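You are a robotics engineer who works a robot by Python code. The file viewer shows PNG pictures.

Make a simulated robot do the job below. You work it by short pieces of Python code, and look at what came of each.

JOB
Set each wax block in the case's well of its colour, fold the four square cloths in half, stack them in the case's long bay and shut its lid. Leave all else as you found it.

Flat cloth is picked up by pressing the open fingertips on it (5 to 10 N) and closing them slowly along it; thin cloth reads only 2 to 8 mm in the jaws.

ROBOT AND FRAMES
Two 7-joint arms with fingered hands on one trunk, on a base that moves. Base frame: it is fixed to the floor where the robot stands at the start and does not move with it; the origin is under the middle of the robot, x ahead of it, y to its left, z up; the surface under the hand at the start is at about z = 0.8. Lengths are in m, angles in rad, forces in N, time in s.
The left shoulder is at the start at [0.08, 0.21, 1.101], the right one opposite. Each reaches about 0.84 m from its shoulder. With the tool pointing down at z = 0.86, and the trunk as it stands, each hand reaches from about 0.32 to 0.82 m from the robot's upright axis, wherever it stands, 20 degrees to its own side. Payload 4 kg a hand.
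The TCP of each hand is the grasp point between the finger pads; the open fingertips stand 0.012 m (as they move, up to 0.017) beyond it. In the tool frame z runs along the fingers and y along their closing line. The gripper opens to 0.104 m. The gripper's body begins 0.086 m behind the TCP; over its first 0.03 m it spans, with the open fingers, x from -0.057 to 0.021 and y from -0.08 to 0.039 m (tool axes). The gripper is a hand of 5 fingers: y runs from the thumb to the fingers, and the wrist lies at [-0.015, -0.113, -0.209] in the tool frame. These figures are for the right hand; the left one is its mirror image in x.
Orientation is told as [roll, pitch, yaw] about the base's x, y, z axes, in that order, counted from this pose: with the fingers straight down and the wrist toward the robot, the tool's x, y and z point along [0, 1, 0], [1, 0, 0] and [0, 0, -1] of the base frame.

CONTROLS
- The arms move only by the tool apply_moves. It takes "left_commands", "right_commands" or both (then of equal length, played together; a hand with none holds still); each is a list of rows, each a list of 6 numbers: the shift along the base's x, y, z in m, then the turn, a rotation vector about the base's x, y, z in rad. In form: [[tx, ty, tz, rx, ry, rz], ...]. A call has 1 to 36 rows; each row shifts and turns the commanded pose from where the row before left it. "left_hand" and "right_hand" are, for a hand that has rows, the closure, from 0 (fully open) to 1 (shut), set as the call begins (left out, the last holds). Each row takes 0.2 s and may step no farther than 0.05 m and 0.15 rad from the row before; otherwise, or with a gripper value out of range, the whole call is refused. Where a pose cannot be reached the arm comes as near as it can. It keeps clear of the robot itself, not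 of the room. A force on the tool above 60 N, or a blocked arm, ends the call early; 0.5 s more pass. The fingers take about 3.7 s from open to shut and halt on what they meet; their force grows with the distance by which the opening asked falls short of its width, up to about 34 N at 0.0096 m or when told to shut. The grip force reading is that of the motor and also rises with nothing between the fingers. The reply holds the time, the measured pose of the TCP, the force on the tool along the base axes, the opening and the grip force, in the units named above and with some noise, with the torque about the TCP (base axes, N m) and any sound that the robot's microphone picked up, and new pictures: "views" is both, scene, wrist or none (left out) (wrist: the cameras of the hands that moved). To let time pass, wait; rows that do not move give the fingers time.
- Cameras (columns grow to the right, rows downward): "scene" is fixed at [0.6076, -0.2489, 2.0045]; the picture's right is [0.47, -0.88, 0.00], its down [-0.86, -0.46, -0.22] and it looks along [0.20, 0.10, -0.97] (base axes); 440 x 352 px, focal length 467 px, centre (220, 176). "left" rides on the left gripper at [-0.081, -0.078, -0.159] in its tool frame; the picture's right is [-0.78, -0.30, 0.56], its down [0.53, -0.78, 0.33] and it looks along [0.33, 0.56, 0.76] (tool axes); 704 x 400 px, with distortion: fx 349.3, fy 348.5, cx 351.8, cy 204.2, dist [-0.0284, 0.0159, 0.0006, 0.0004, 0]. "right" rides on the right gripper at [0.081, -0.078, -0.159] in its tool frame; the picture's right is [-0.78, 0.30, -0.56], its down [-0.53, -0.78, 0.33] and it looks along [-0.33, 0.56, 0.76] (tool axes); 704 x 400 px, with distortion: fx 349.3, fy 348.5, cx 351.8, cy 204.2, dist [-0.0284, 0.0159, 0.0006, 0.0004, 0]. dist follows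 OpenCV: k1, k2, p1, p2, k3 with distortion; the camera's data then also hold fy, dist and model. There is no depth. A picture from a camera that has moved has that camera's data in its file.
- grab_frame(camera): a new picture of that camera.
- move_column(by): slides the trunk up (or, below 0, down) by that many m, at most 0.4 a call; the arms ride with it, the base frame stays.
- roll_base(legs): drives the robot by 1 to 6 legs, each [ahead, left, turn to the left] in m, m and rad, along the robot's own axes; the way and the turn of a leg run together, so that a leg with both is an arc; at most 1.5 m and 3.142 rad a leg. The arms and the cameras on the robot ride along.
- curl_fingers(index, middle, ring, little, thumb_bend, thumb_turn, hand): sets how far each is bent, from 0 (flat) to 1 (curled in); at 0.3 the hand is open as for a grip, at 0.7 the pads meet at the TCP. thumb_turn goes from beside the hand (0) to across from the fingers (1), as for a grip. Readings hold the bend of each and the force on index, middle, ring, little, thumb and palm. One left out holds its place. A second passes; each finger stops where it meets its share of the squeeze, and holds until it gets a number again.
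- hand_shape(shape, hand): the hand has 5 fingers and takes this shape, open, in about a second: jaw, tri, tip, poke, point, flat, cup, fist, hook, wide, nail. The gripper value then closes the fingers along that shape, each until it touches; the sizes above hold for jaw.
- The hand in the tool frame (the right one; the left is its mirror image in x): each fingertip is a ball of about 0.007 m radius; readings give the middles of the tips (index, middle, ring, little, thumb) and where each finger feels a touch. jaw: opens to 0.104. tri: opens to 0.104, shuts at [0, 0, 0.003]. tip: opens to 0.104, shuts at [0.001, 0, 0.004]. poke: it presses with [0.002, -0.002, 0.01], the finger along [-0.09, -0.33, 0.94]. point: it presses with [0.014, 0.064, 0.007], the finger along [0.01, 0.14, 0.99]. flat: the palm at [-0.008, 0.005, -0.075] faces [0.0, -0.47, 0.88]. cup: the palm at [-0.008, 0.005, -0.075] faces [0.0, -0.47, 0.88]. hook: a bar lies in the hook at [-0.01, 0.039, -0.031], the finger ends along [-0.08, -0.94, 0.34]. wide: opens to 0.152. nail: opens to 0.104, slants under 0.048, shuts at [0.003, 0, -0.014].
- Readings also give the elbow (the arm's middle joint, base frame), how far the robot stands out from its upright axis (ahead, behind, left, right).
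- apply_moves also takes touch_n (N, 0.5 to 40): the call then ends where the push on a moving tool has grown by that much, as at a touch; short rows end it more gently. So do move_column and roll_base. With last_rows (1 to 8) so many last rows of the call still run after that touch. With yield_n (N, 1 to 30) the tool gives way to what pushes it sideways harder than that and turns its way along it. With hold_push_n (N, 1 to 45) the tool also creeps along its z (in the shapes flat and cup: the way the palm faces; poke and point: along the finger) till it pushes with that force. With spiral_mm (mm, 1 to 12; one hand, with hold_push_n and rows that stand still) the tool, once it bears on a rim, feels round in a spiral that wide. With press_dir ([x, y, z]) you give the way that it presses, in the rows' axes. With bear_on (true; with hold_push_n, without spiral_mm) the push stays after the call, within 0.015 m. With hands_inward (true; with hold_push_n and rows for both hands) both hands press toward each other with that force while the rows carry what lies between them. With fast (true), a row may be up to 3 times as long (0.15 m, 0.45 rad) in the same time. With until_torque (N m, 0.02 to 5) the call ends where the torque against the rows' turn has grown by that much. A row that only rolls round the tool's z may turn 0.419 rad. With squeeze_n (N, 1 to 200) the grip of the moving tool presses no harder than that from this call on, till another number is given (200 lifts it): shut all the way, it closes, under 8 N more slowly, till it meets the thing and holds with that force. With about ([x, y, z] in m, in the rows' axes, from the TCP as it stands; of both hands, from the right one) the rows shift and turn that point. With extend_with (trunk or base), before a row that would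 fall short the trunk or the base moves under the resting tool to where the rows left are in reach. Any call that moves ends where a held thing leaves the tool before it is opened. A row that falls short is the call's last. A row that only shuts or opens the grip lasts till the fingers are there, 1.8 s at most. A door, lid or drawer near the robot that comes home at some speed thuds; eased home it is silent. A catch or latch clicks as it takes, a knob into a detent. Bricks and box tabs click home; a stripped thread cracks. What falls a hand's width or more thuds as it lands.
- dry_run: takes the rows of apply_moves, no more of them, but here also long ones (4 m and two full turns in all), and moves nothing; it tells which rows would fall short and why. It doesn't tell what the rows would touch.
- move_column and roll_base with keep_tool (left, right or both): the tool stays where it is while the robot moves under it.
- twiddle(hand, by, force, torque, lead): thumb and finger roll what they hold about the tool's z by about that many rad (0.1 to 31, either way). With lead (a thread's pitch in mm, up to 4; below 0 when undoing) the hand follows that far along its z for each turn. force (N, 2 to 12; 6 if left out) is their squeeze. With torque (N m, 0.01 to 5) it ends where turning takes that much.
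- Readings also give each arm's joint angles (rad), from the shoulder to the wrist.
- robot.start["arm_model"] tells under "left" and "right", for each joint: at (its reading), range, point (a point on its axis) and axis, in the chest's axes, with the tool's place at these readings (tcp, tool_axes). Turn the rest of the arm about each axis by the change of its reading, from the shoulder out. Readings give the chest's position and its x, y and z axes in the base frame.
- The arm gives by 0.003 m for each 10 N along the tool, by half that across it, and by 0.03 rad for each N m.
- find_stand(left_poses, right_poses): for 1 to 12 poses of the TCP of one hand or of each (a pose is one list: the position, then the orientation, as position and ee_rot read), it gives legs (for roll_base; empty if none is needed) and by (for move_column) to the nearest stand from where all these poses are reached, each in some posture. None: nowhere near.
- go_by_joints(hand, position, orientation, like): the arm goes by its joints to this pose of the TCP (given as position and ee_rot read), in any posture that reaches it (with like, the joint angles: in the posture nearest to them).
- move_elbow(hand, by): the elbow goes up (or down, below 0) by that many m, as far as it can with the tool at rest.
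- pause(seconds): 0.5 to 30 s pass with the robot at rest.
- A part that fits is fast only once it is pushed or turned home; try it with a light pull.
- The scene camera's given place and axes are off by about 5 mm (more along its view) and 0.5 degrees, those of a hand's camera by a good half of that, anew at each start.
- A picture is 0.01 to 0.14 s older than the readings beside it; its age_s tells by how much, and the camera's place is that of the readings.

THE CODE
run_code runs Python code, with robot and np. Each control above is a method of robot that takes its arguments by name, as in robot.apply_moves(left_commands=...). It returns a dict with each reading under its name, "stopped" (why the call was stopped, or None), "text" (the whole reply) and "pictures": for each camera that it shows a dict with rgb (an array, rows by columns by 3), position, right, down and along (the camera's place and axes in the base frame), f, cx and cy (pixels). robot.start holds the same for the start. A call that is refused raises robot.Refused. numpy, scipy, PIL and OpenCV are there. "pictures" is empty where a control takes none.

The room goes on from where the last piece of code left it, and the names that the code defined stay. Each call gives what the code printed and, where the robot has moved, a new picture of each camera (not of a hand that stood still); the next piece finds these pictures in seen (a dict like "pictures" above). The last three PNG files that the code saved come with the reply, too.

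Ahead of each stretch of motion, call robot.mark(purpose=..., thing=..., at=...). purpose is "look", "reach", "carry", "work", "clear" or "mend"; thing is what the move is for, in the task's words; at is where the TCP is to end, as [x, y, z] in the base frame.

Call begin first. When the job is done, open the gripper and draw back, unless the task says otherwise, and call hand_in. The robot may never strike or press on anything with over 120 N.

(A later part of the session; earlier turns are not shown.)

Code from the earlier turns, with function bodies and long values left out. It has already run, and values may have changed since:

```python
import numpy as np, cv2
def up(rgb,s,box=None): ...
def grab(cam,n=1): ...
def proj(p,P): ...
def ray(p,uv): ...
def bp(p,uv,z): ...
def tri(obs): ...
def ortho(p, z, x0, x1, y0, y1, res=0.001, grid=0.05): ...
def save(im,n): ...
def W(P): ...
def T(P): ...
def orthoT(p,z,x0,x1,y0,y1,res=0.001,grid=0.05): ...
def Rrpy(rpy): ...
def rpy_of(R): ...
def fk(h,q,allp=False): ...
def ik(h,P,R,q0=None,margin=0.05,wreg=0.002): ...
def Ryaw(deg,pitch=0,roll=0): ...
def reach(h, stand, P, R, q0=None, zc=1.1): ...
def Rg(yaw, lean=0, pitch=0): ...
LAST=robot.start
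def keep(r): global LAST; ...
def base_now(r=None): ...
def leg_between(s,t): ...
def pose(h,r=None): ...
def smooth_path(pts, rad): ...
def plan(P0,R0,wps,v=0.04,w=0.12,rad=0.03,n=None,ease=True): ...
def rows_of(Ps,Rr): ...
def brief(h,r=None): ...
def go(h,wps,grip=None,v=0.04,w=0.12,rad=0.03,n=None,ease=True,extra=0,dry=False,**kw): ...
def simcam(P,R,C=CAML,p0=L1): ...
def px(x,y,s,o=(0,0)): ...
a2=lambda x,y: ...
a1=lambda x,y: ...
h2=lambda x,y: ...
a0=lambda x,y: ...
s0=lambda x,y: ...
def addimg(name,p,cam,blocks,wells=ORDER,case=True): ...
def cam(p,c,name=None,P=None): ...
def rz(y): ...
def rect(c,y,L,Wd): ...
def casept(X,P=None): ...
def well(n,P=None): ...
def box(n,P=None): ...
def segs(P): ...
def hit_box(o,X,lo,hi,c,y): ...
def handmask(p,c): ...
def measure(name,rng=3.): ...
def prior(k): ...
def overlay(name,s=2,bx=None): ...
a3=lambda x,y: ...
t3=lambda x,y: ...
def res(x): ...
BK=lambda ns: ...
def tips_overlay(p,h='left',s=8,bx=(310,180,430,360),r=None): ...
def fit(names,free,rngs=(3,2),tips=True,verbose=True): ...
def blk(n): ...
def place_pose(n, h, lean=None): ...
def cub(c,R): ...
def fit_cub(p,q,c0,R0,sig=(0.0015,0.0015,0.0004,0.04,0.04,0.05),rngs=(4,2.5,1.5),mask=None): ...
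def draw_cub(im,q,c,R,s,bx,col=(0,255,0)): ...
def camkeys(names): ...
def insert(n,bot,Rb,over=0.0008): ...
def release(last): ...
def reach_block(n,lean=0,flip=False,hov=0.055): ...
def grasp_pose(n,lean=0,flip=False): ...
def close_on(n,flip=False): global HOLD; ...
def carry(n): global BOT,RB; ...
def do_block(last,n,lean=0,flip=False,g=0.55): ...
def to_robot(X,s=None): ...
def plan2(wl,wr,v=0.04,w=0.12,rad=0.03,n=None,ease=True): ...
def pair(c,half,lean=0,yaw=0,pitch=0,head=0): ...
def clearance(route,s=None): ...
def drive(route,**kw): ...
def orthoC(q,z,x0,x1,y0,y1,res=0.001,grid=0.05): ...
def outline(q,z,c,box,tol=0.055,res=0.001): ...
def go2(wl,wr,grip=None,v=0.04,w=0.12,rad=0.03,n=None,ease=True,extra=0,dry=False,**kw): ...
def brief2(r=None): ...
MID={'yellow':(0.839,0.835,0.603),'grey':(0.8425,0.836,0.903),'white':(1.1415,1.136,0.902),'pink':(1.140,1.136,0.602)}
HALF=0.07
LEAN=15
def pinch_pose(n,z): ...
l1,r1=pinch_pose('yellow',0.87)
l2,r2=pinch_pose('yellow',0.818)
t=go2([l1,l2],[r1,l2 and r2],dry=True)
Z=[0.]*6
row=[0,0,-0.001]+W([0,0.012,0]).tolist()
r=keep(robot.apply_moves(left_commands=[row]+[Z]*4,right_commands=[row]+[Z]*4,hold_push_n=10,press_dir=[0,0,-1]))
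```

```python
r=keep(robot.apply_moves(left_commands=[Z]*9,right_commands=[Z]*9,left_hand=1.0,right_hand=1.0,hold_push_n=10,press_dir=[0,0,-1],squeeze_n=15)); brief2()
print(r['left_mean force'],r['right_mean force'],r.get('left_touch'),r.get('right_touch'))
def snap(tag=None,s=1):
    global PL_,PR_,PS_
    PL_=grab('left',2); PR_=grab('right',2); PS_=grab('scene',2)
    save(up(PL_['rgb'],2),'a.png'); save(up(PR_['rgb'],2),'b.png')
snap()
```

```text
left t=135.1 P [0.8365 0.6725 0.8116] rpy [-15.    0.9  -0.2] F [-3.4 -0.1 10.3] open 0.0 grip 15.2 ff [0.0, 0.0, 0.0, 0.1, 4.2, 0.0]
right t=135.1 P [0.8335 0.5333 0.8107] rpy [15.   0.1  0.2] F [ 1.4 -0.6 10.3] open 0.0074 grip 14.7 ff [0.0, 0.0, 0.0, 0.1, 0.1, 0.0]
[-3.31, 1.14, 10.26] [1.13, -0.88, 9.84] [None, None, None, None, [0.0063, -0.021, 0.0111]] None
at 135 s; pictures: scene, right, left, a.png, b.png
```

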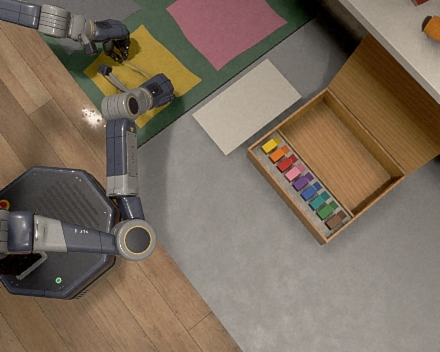

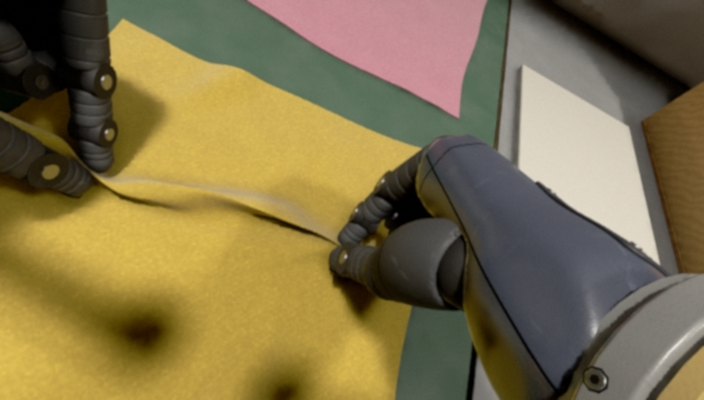

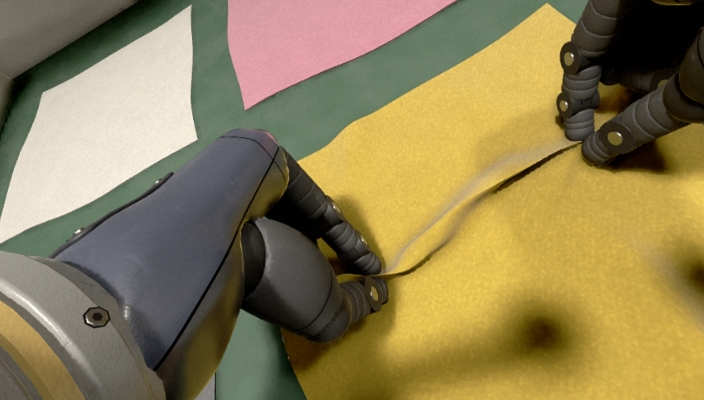

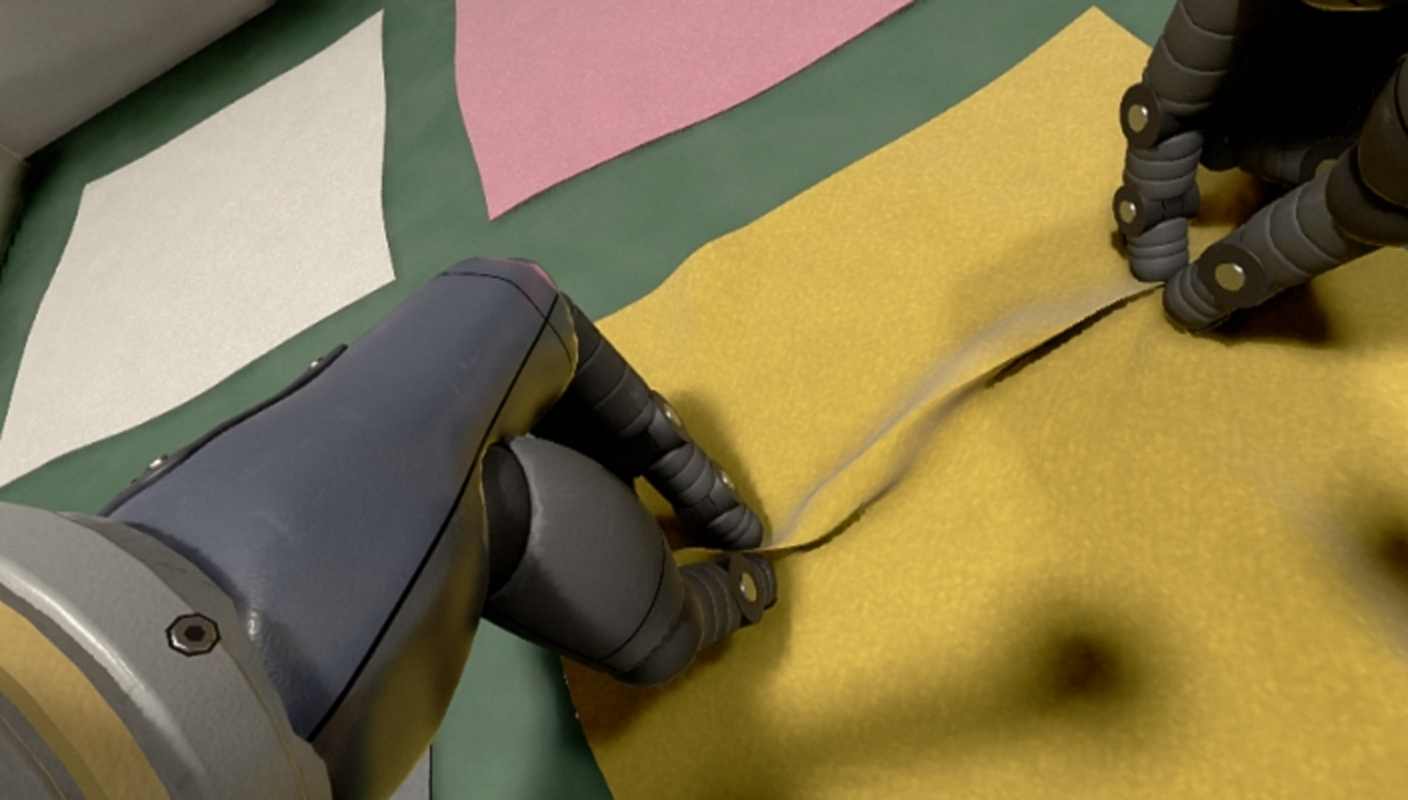

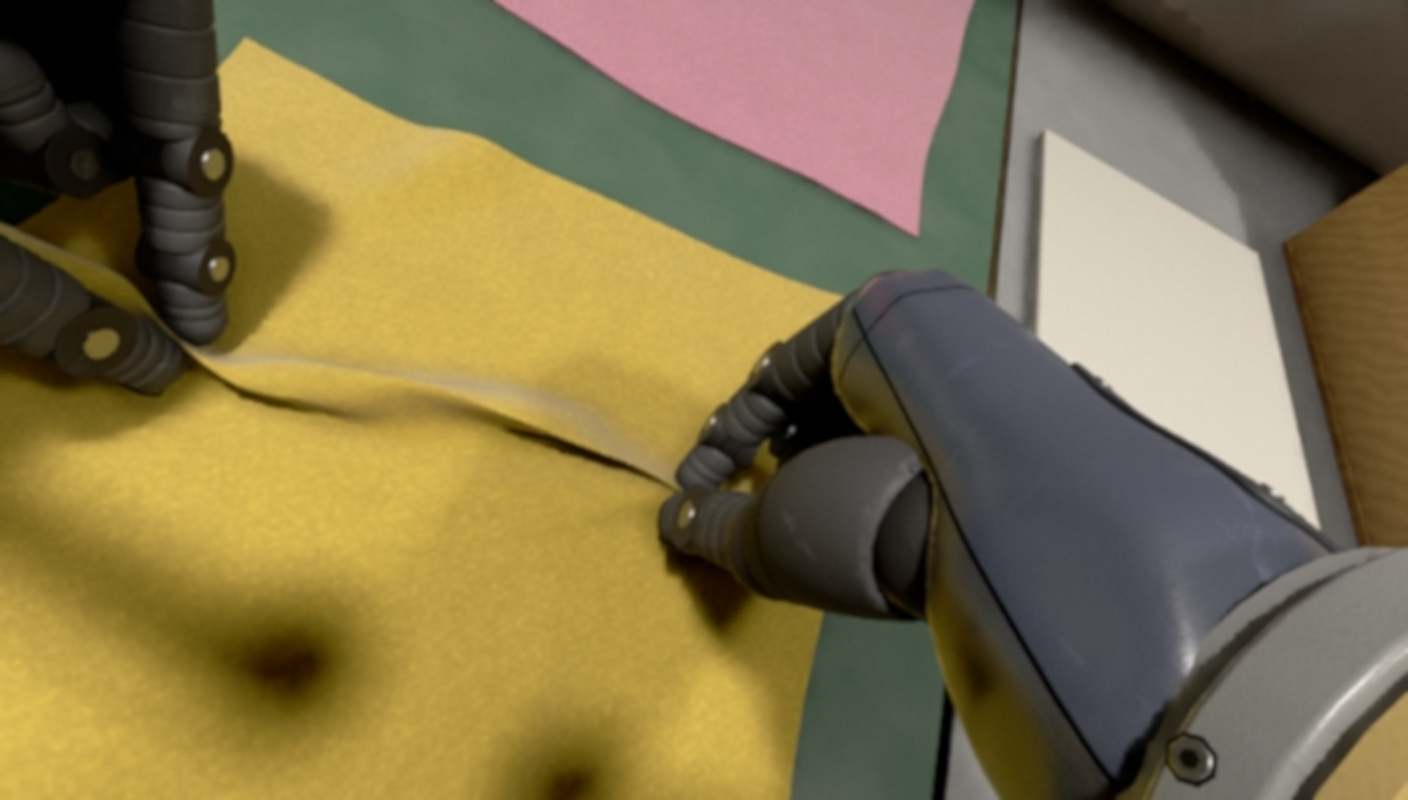

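```python
print(LAST['left_fingertips'],LAST['right_fingertips'])
oa=ortho(cam(PS_,'scene'),0.80,0.68,1.0,0.44,0.78,0.0006); ob=ortho(cam(PL_,'left'),0.80,0.68,1.0,0.44,0.78,0.0006); save(np.hstack([oa,ob]),'c.png')
(PL,RL),(PR,RR)=pose('left'),pose('right')
r=go2([(np.r_[PL[:2],0.87],None)],[(np.r_[PR[:2],0.87],None)],v=0.02,extra=1)
print(LAST['left_fingertips'],LAST['right_fingertips'])
snap()
```

```text
[[-0.0026, -0.0062, 0.0018], [0.0088, -0.0019, -0.0585], [0.0245, -0.005, -0.0663], [0.0373, -0.005, -0.0716], [-0.0006, -0.019, 0.002]] [[0.0015, 0.0178, 0.0032], [-0.0087, -0.0022, -0.0581], [-0.0248, -0.0045, -0.066], [-0.0366, -0.0063, -0.0706], [0.001, 0.0037, 0.0015]]
left t=137.0 P [0.8385 0.6737 0.8655] rpy [-15.    0.7  -0.1] F [ 1.7 -2.2  0.6] open 0.0042 grip 6.8 ff [0.0, 0.1, 0.0, 0.1, 0.1, 0.0]
right t=137.0 P [0.8333 0.5338 0.8653] rpy [14.8  0.7  0.2] F [2.2 0.6 0.2] open 0.0051 grip 6.6 ff [0.1, 0.0, 0.0, 0.0, 0.0, 0.0]
[[-0.0043, -0.004, 0.0011], [0.0088, -0.0019, -0.0585], [0.0245, -0.005, -0.0663], [0.0373, -0.005, -0.0716], [0.0012, -0.017, 0.0024]] [[0.0006, 0.0173, 0.0025], [-0.0087, -0.0022, -0.0581], [-0.0248, -0.0045, -0.066], [-0.0366, -0.0063, -0.0706], [0.0004, 0.0036, 0.0019]]
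at 137 s; pictures: scene, right, left, c.png, a.png, b.png
```

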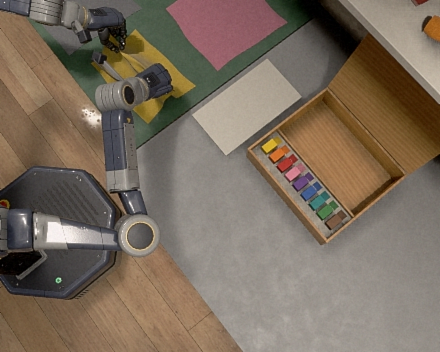

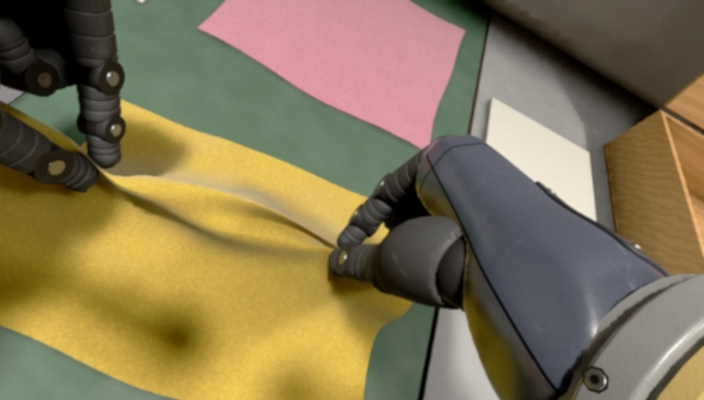

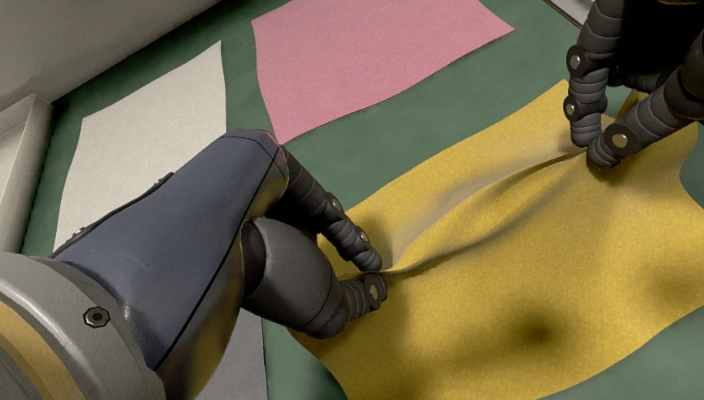

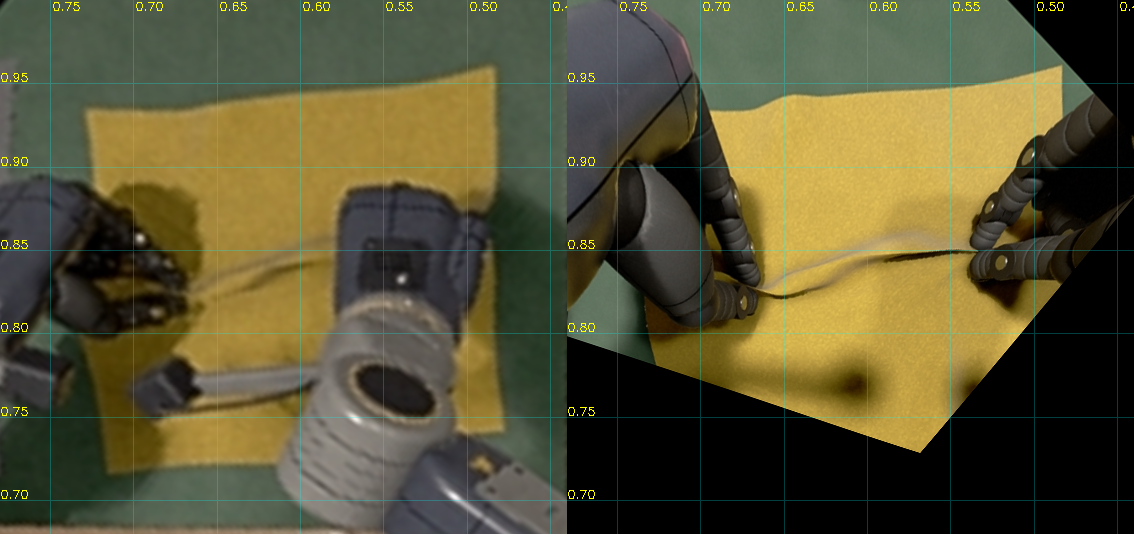

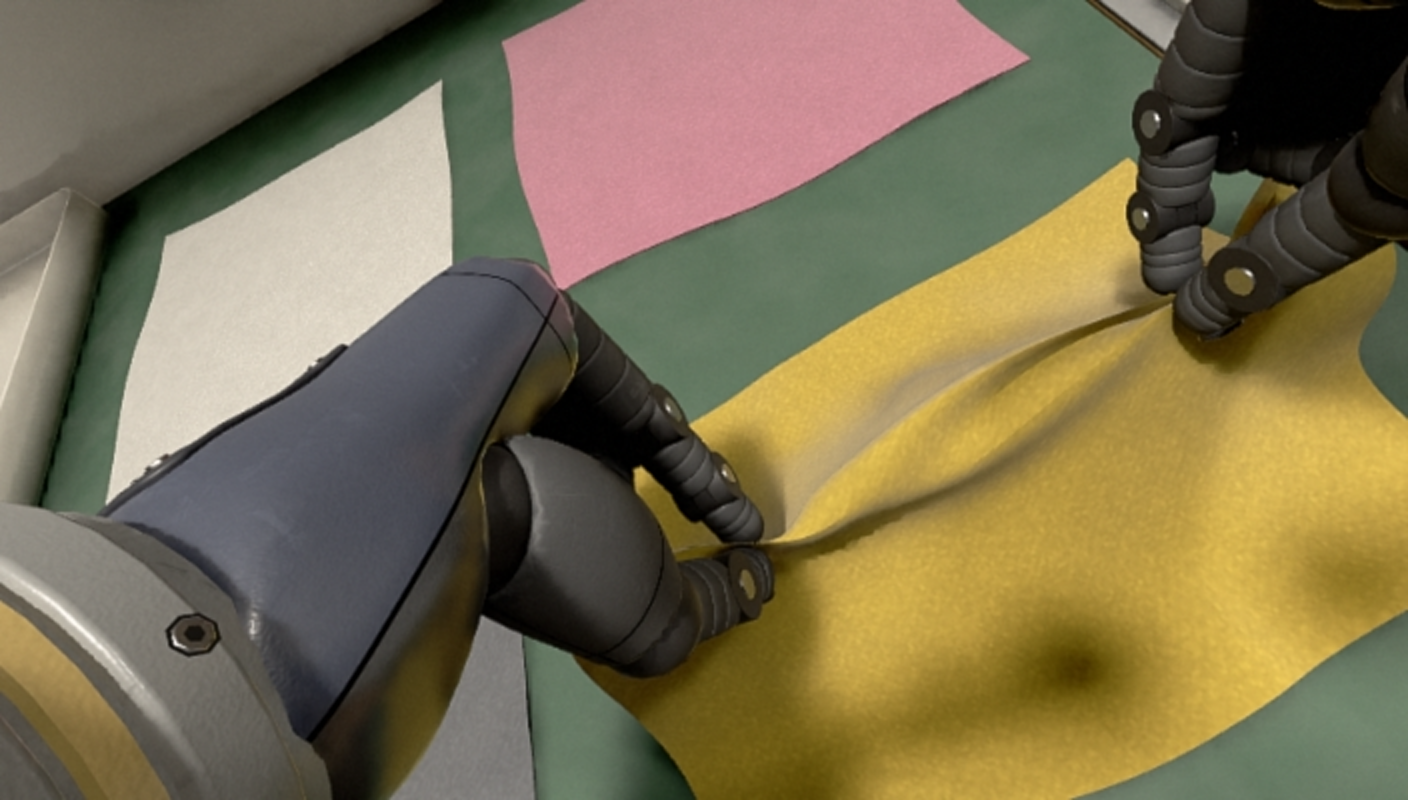

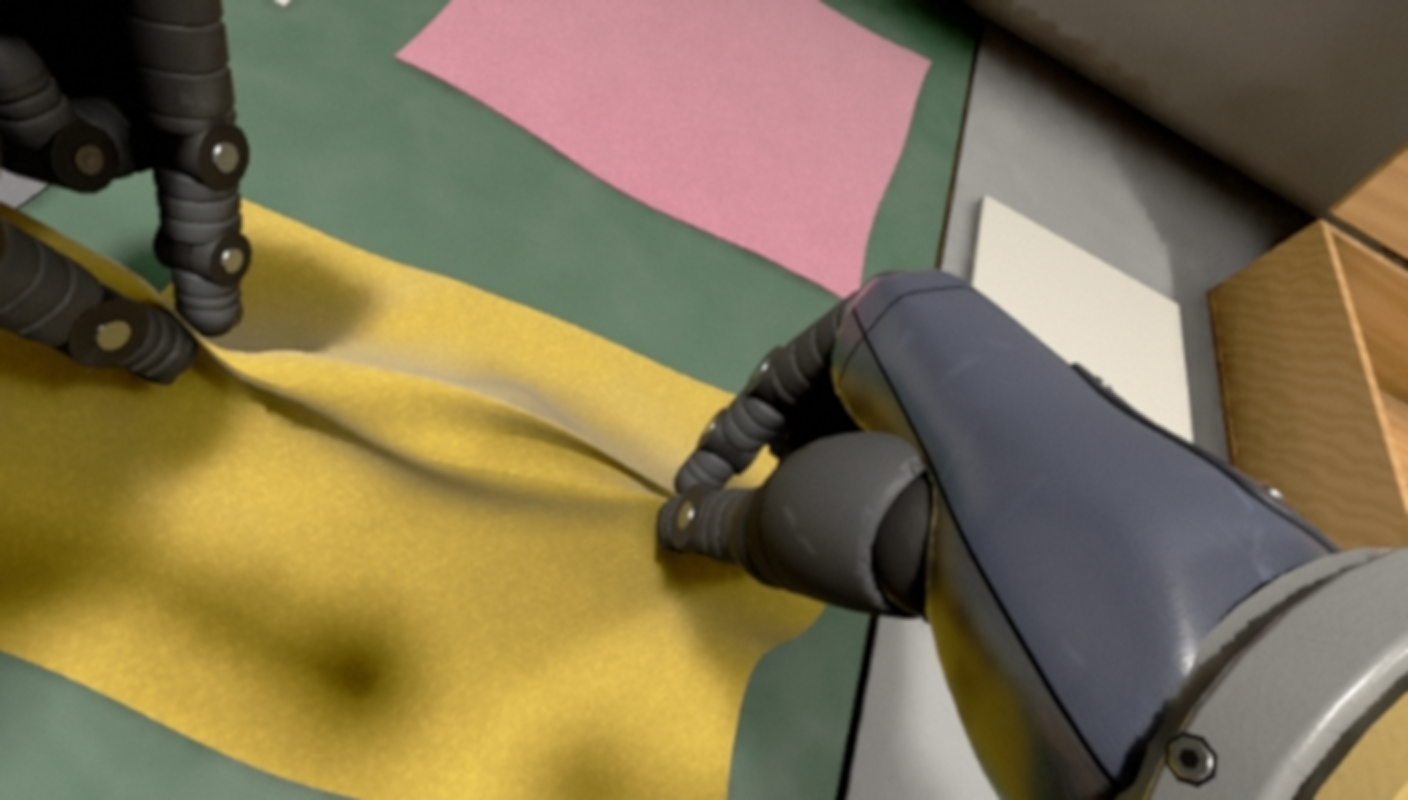

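```python
def pinch_off(h,r=None):
    t=np.array((r or LAST)[h+'_fingertips']); return (t[0]+t[4])/2
def held_pair(c,half=HALF,lean=LEAN,pitch=0,yaw=0,head=0):
    (PL,RL),(PR,RR)=pair(c,half,lean,yaw,pitch,head)
    return (PL-RL@pinch_off('left'),RL),(PR-RR@pinch_off('right'),RR)
l,r_=held_pair([0.835,0.603,0.945])
r=go2([l],[r_],v=0.025,extra=2)
snap(); save(up(PS_['rgb'],6,(50,0,250,150)),'c.png')
```

```text
left t=138.6 P [0.8456 0.6739 0.9459] rpy [-14.9  -0.    0. ] F [ 1.5 -2.3  0.4] open 0.0042 grip 6.9 ff [0.0, 0.0, 0.0, 0.0, 0.0, 0.1]
right t=138.6 P [0.8249 0.5316 0.9467] rpy [14.9  0.1 -0.2] F [1.6 1.3 0.9] open 0.0048 grip 6.5 ff [0.0, 0.1, 0.0, 0.0, 0.1, 0.0]
at 139 s; pictures: scene, right, left, a.png, b.png, c.png
```

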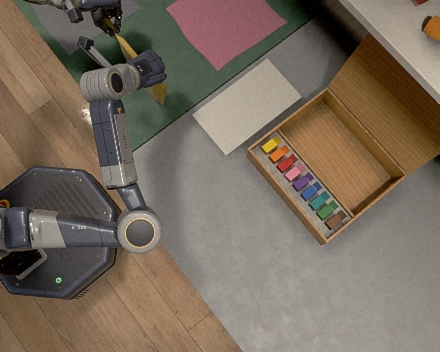

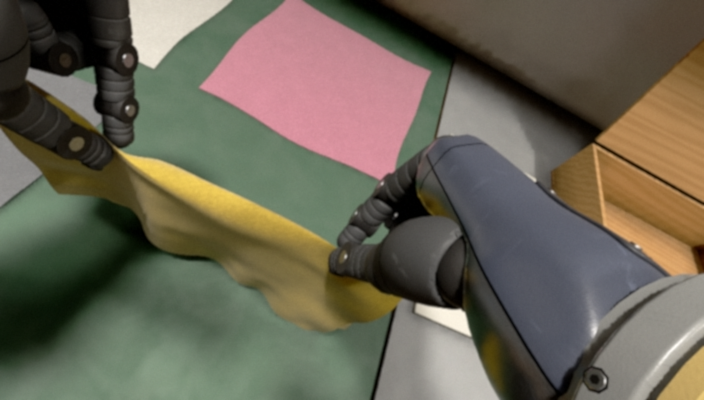

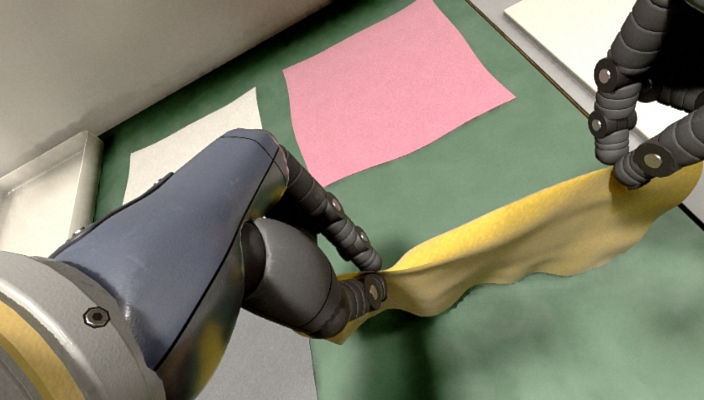

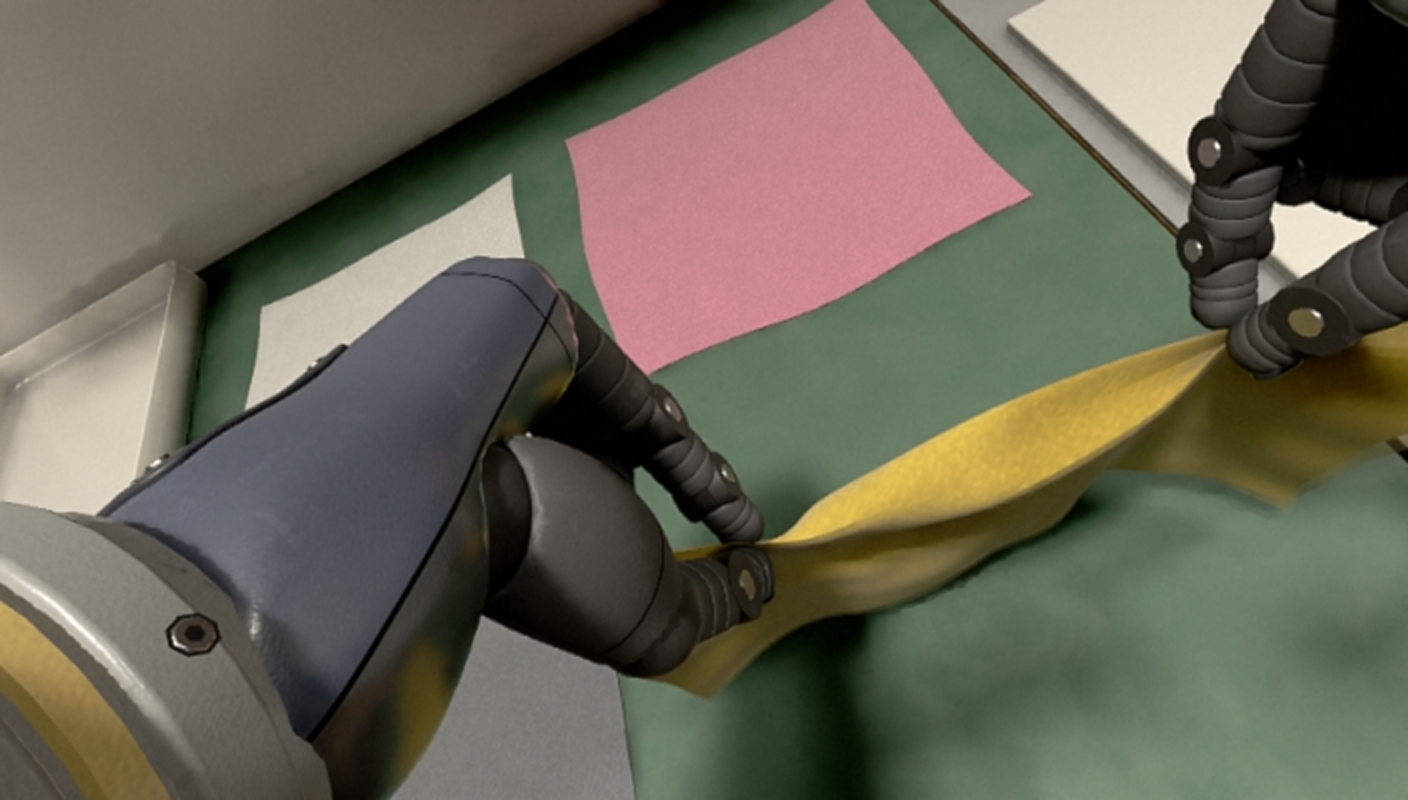

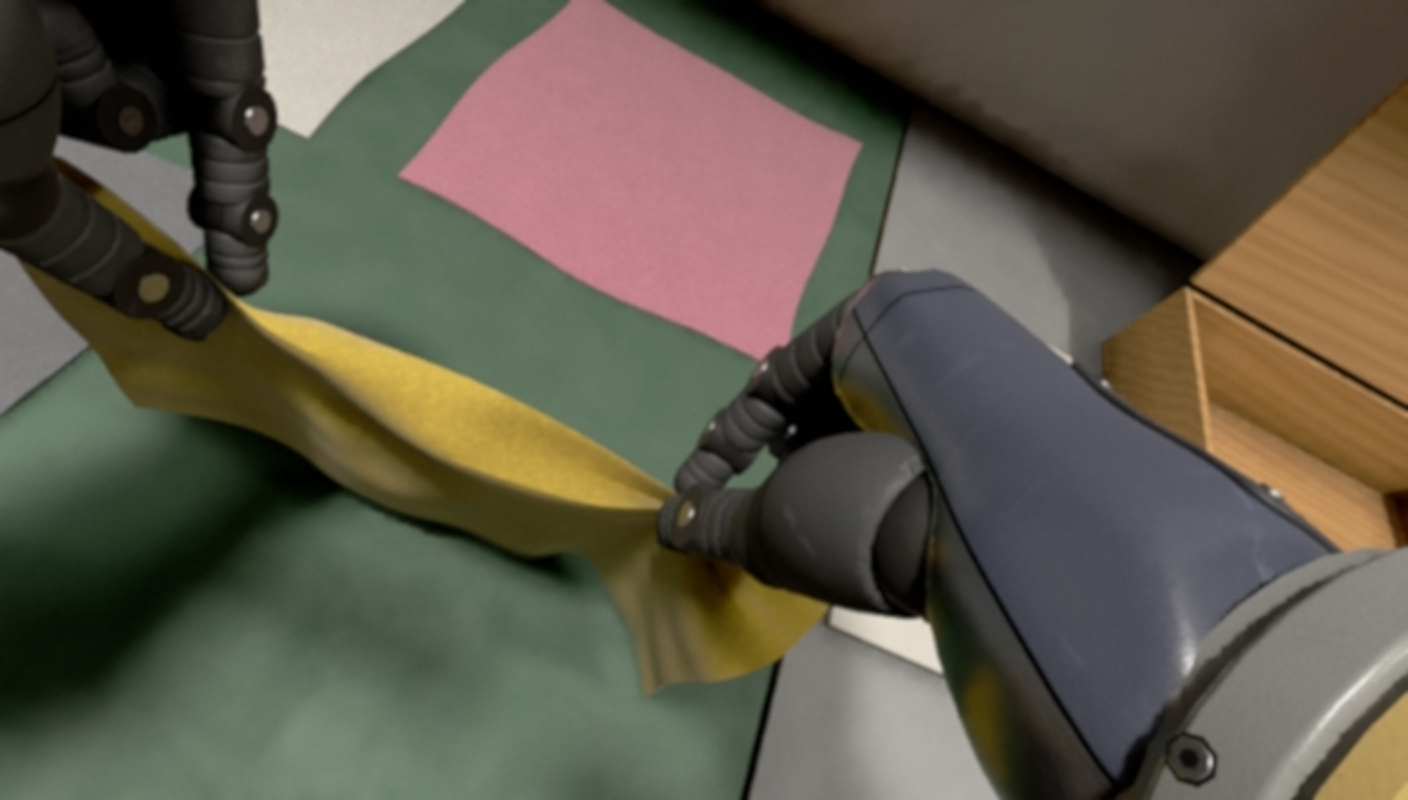

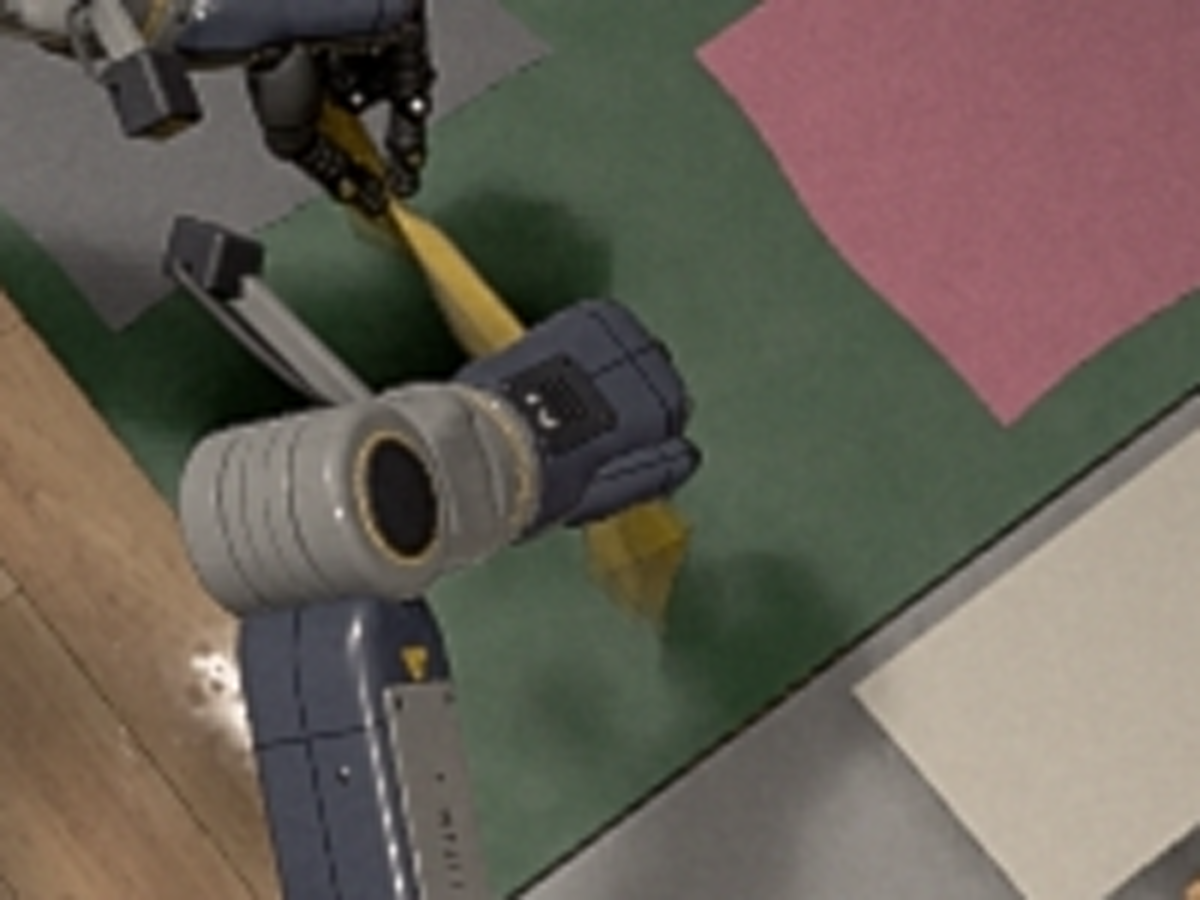

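```python
ql,qr=cam(PL_,'left'),cam(PR_,'right')
print(tri([(ql,h2(1285,507)),(qr,h2(648,695))]),tri([(ql,h2(710,698)),(qr,h2(135,405))]))
def wp2(lst):
    a,b=zip(*lst); return list(a),list(b)
wl,wr=wp2([held_pair([0.86,0.603,0.918]),held_pair([0.945,0.603,0.838]),held_pair([0.965,0.603,0.811])])
r=go2(wl,wr,v=0.018,rad=0.02,extra=1)
snap(); save(ortho(cam(PS_,'scene'),0.80,0.72,1.04,0.44,0.78,0.0005),'c.png')
```

```text
(array([0.809 , 0.4998, 0.8265]), [array([1.7, 2.9]), array([ 1.3, -2.6])]) (array([0.8268, 0.7219, 0.8422]), [array([-0.4, -2.9]), array([-2.6,  2.1])])
left t=144.1 P [0.9757 0.6754 0.8131] rpy [-15.   0.   0.] F [-0.5 -1.8  3.8] open 0.0 grip 10.0 ff [0.0, 0.0, 0.0, 0.0, 0.0, 0.0]
right t=144.1 P [0.9544 0.532  0.8134] rpy [15.3 -0.2 -0.3] F [0.3 1.2 2.5] open 0.0048 grip 6.6 ff [0.1, 0.1, 0.0, 0.1, 0.0, 0.0]
at 144 s; pictures: scene, right, left, a.png, b.png, c.png
```

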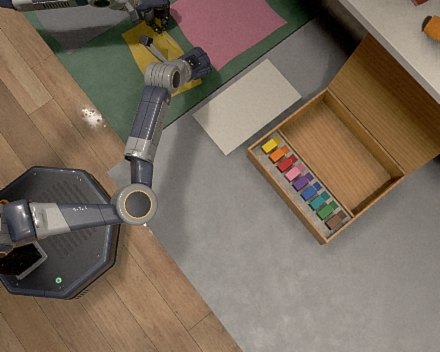

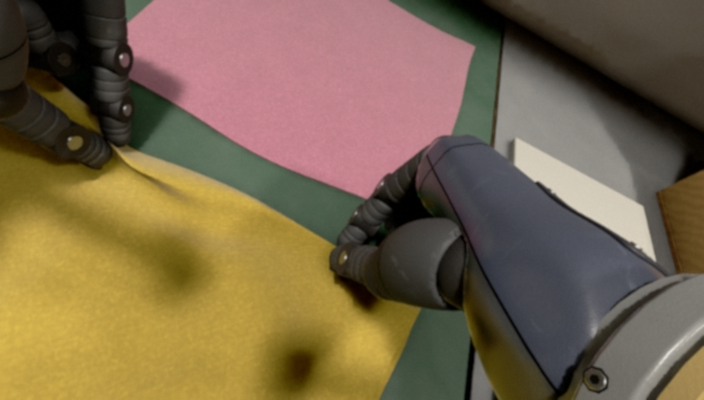

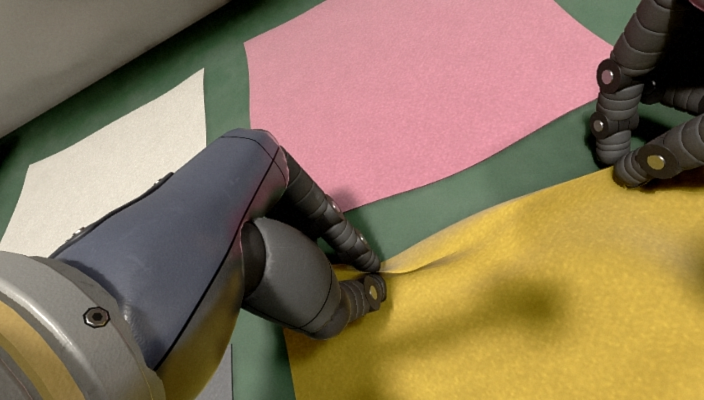

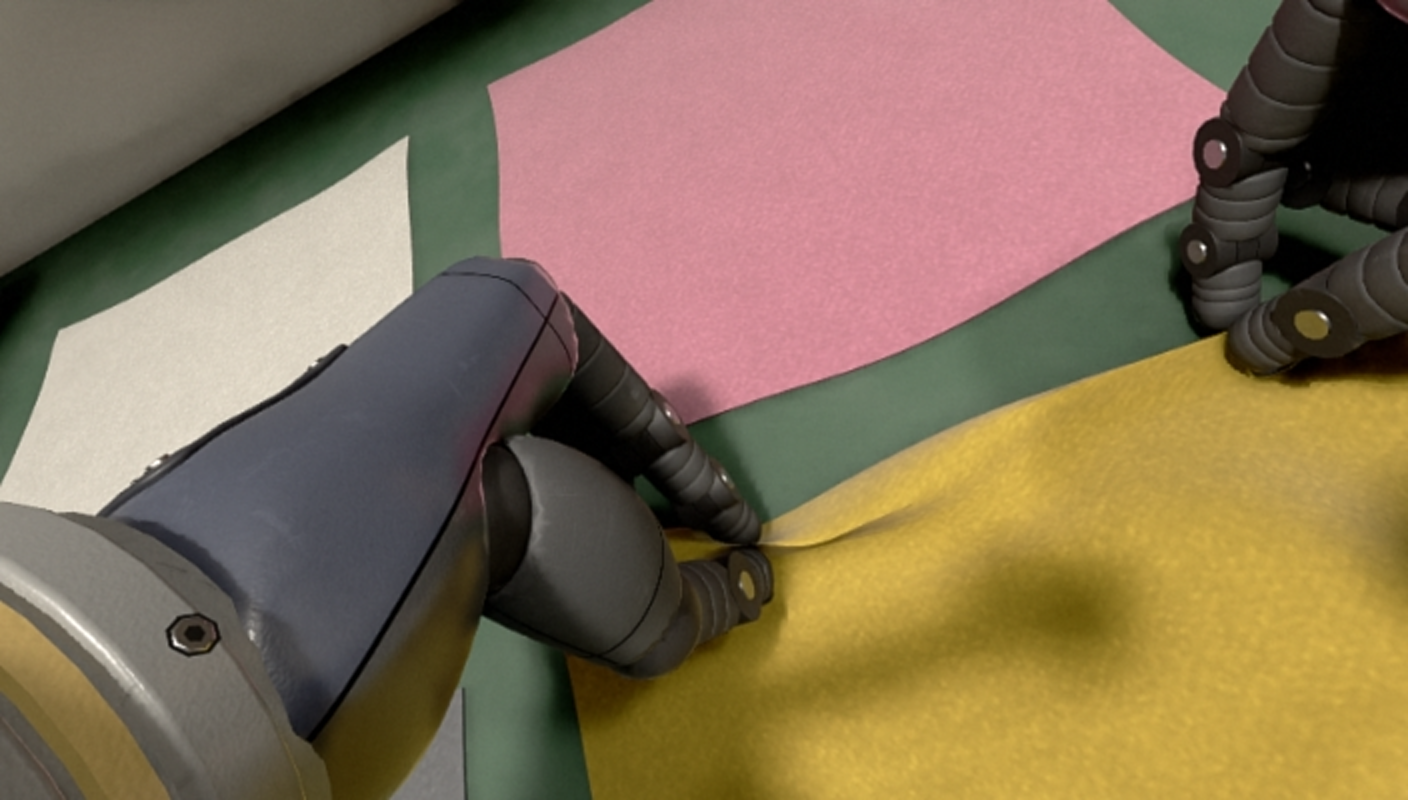

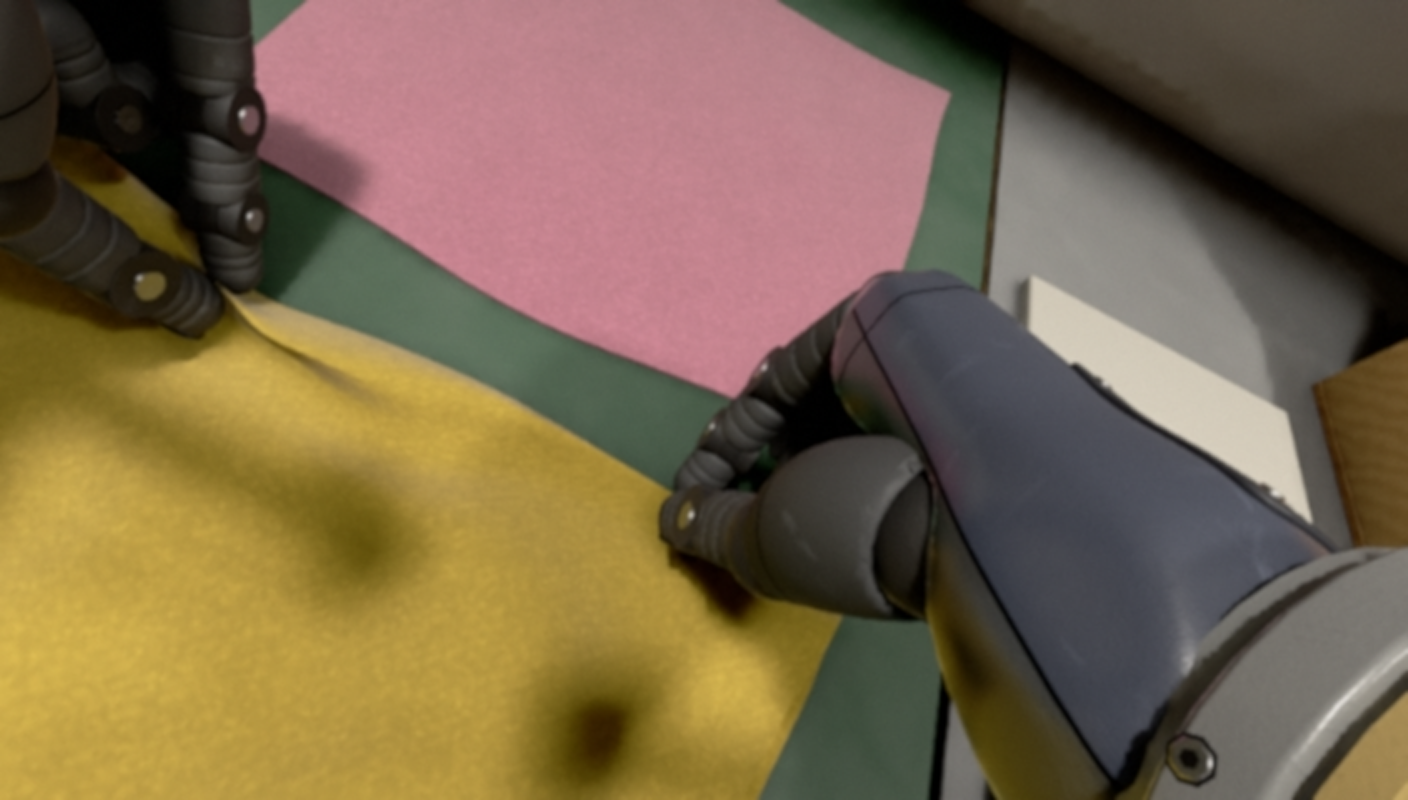

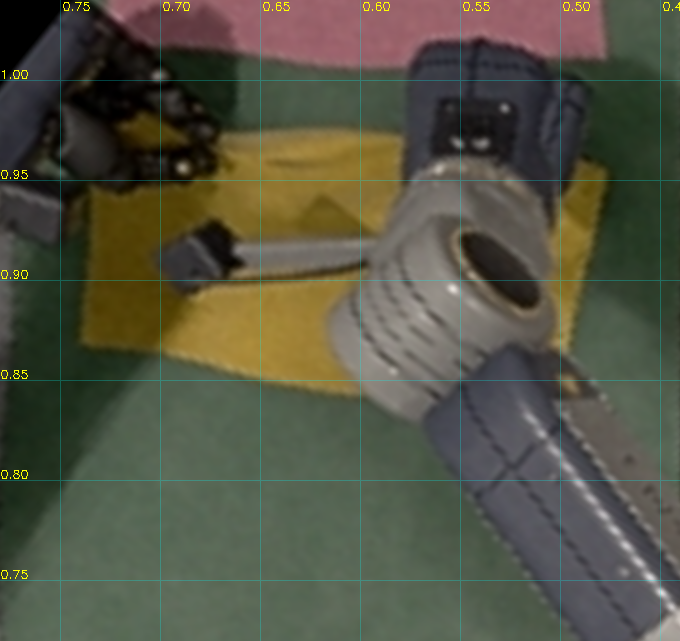

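```python
robot.mark(purpose='clear',thing='yellow cloth',at=W([0.93,0.675,0.92]).tolist())
def let_go(g=0.72):
    rows=[W([0.002,0,0.005]).tolist()+[0,0,0]]+[W([0.002,0,0.001]).tolist()+[0,0,0]]*3
    r=keep(robot.apply_moves(left_commands=rows,right_commands=rows,left_hand=g,right_hand=g)); brief2(); print(r['left_fingertips'][::4],r['right_fingertips'][::4])
let_go()
(PL,RL),(PR,RR)=pose('left'),pose('right')
l,r_=pair([0.90,0.62,0.92],HALF,LEAN)
r=go2([(PL+[0.003,0,0.04],None),l],[(PR+[0.003,0,0.04],None),r_],grip=0.567,v=0.03,extra=1)
snap(); save(np.hstack([ortho(cam(PS_,'scene'),0.80,0.76,1.04,0.44,0.78,0.0006),ortho(cam(PL_,'left'),0.802,0.76,1.04,0.44,0.78,0.0006)]),'c.png')
```

```text
left t=145.6 P [0.9837 0.6754 0.8204] rpy [-14.9   0.   -0.1] F [-0.1 -1.   0.8] open 0.0301 grip 0.0 ff [0.0, 0.0, 0.1, 0.0, 0.1, 0.1]
right t=145.6 P [0.9632 0.5318 0.8204] rpy [15.3 -0.1 -0.3] F [0.4 0.9 0.5] open 0.0272 grip 0.1 ff [0.0, 0.0, 0.0, 0.0, 0.0, 0.0]
[[-0.0007, 0.0222, 0.0047], [-0.0002, -0.0233, 0.0027]] [[0.0001, 0.0216, 0.0039], [0.0003, -0.0218, 0.0027]]
left t=147.3 P [0.8998 0.6903 0.9201] rpy [-15.3   0.    0.2] F [ 0.7 -2.   1.7] open 0.0445 grip 0.1 ff [0.0, 0.1, 0.0, 0.1, 0.1, 0.0]
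right t=147.3 P [0.8998 0.5498 0.9207] rpy [14.9  0.   0.5] F [2.3 1.4 0.5] open 0.0426 grip 0.1 ff [0.1, 0.0, 0.1, 0.0, 0.0, 0.0]
at 147 s; pictures: scene, right, left, a.png, b.png, c.png
```

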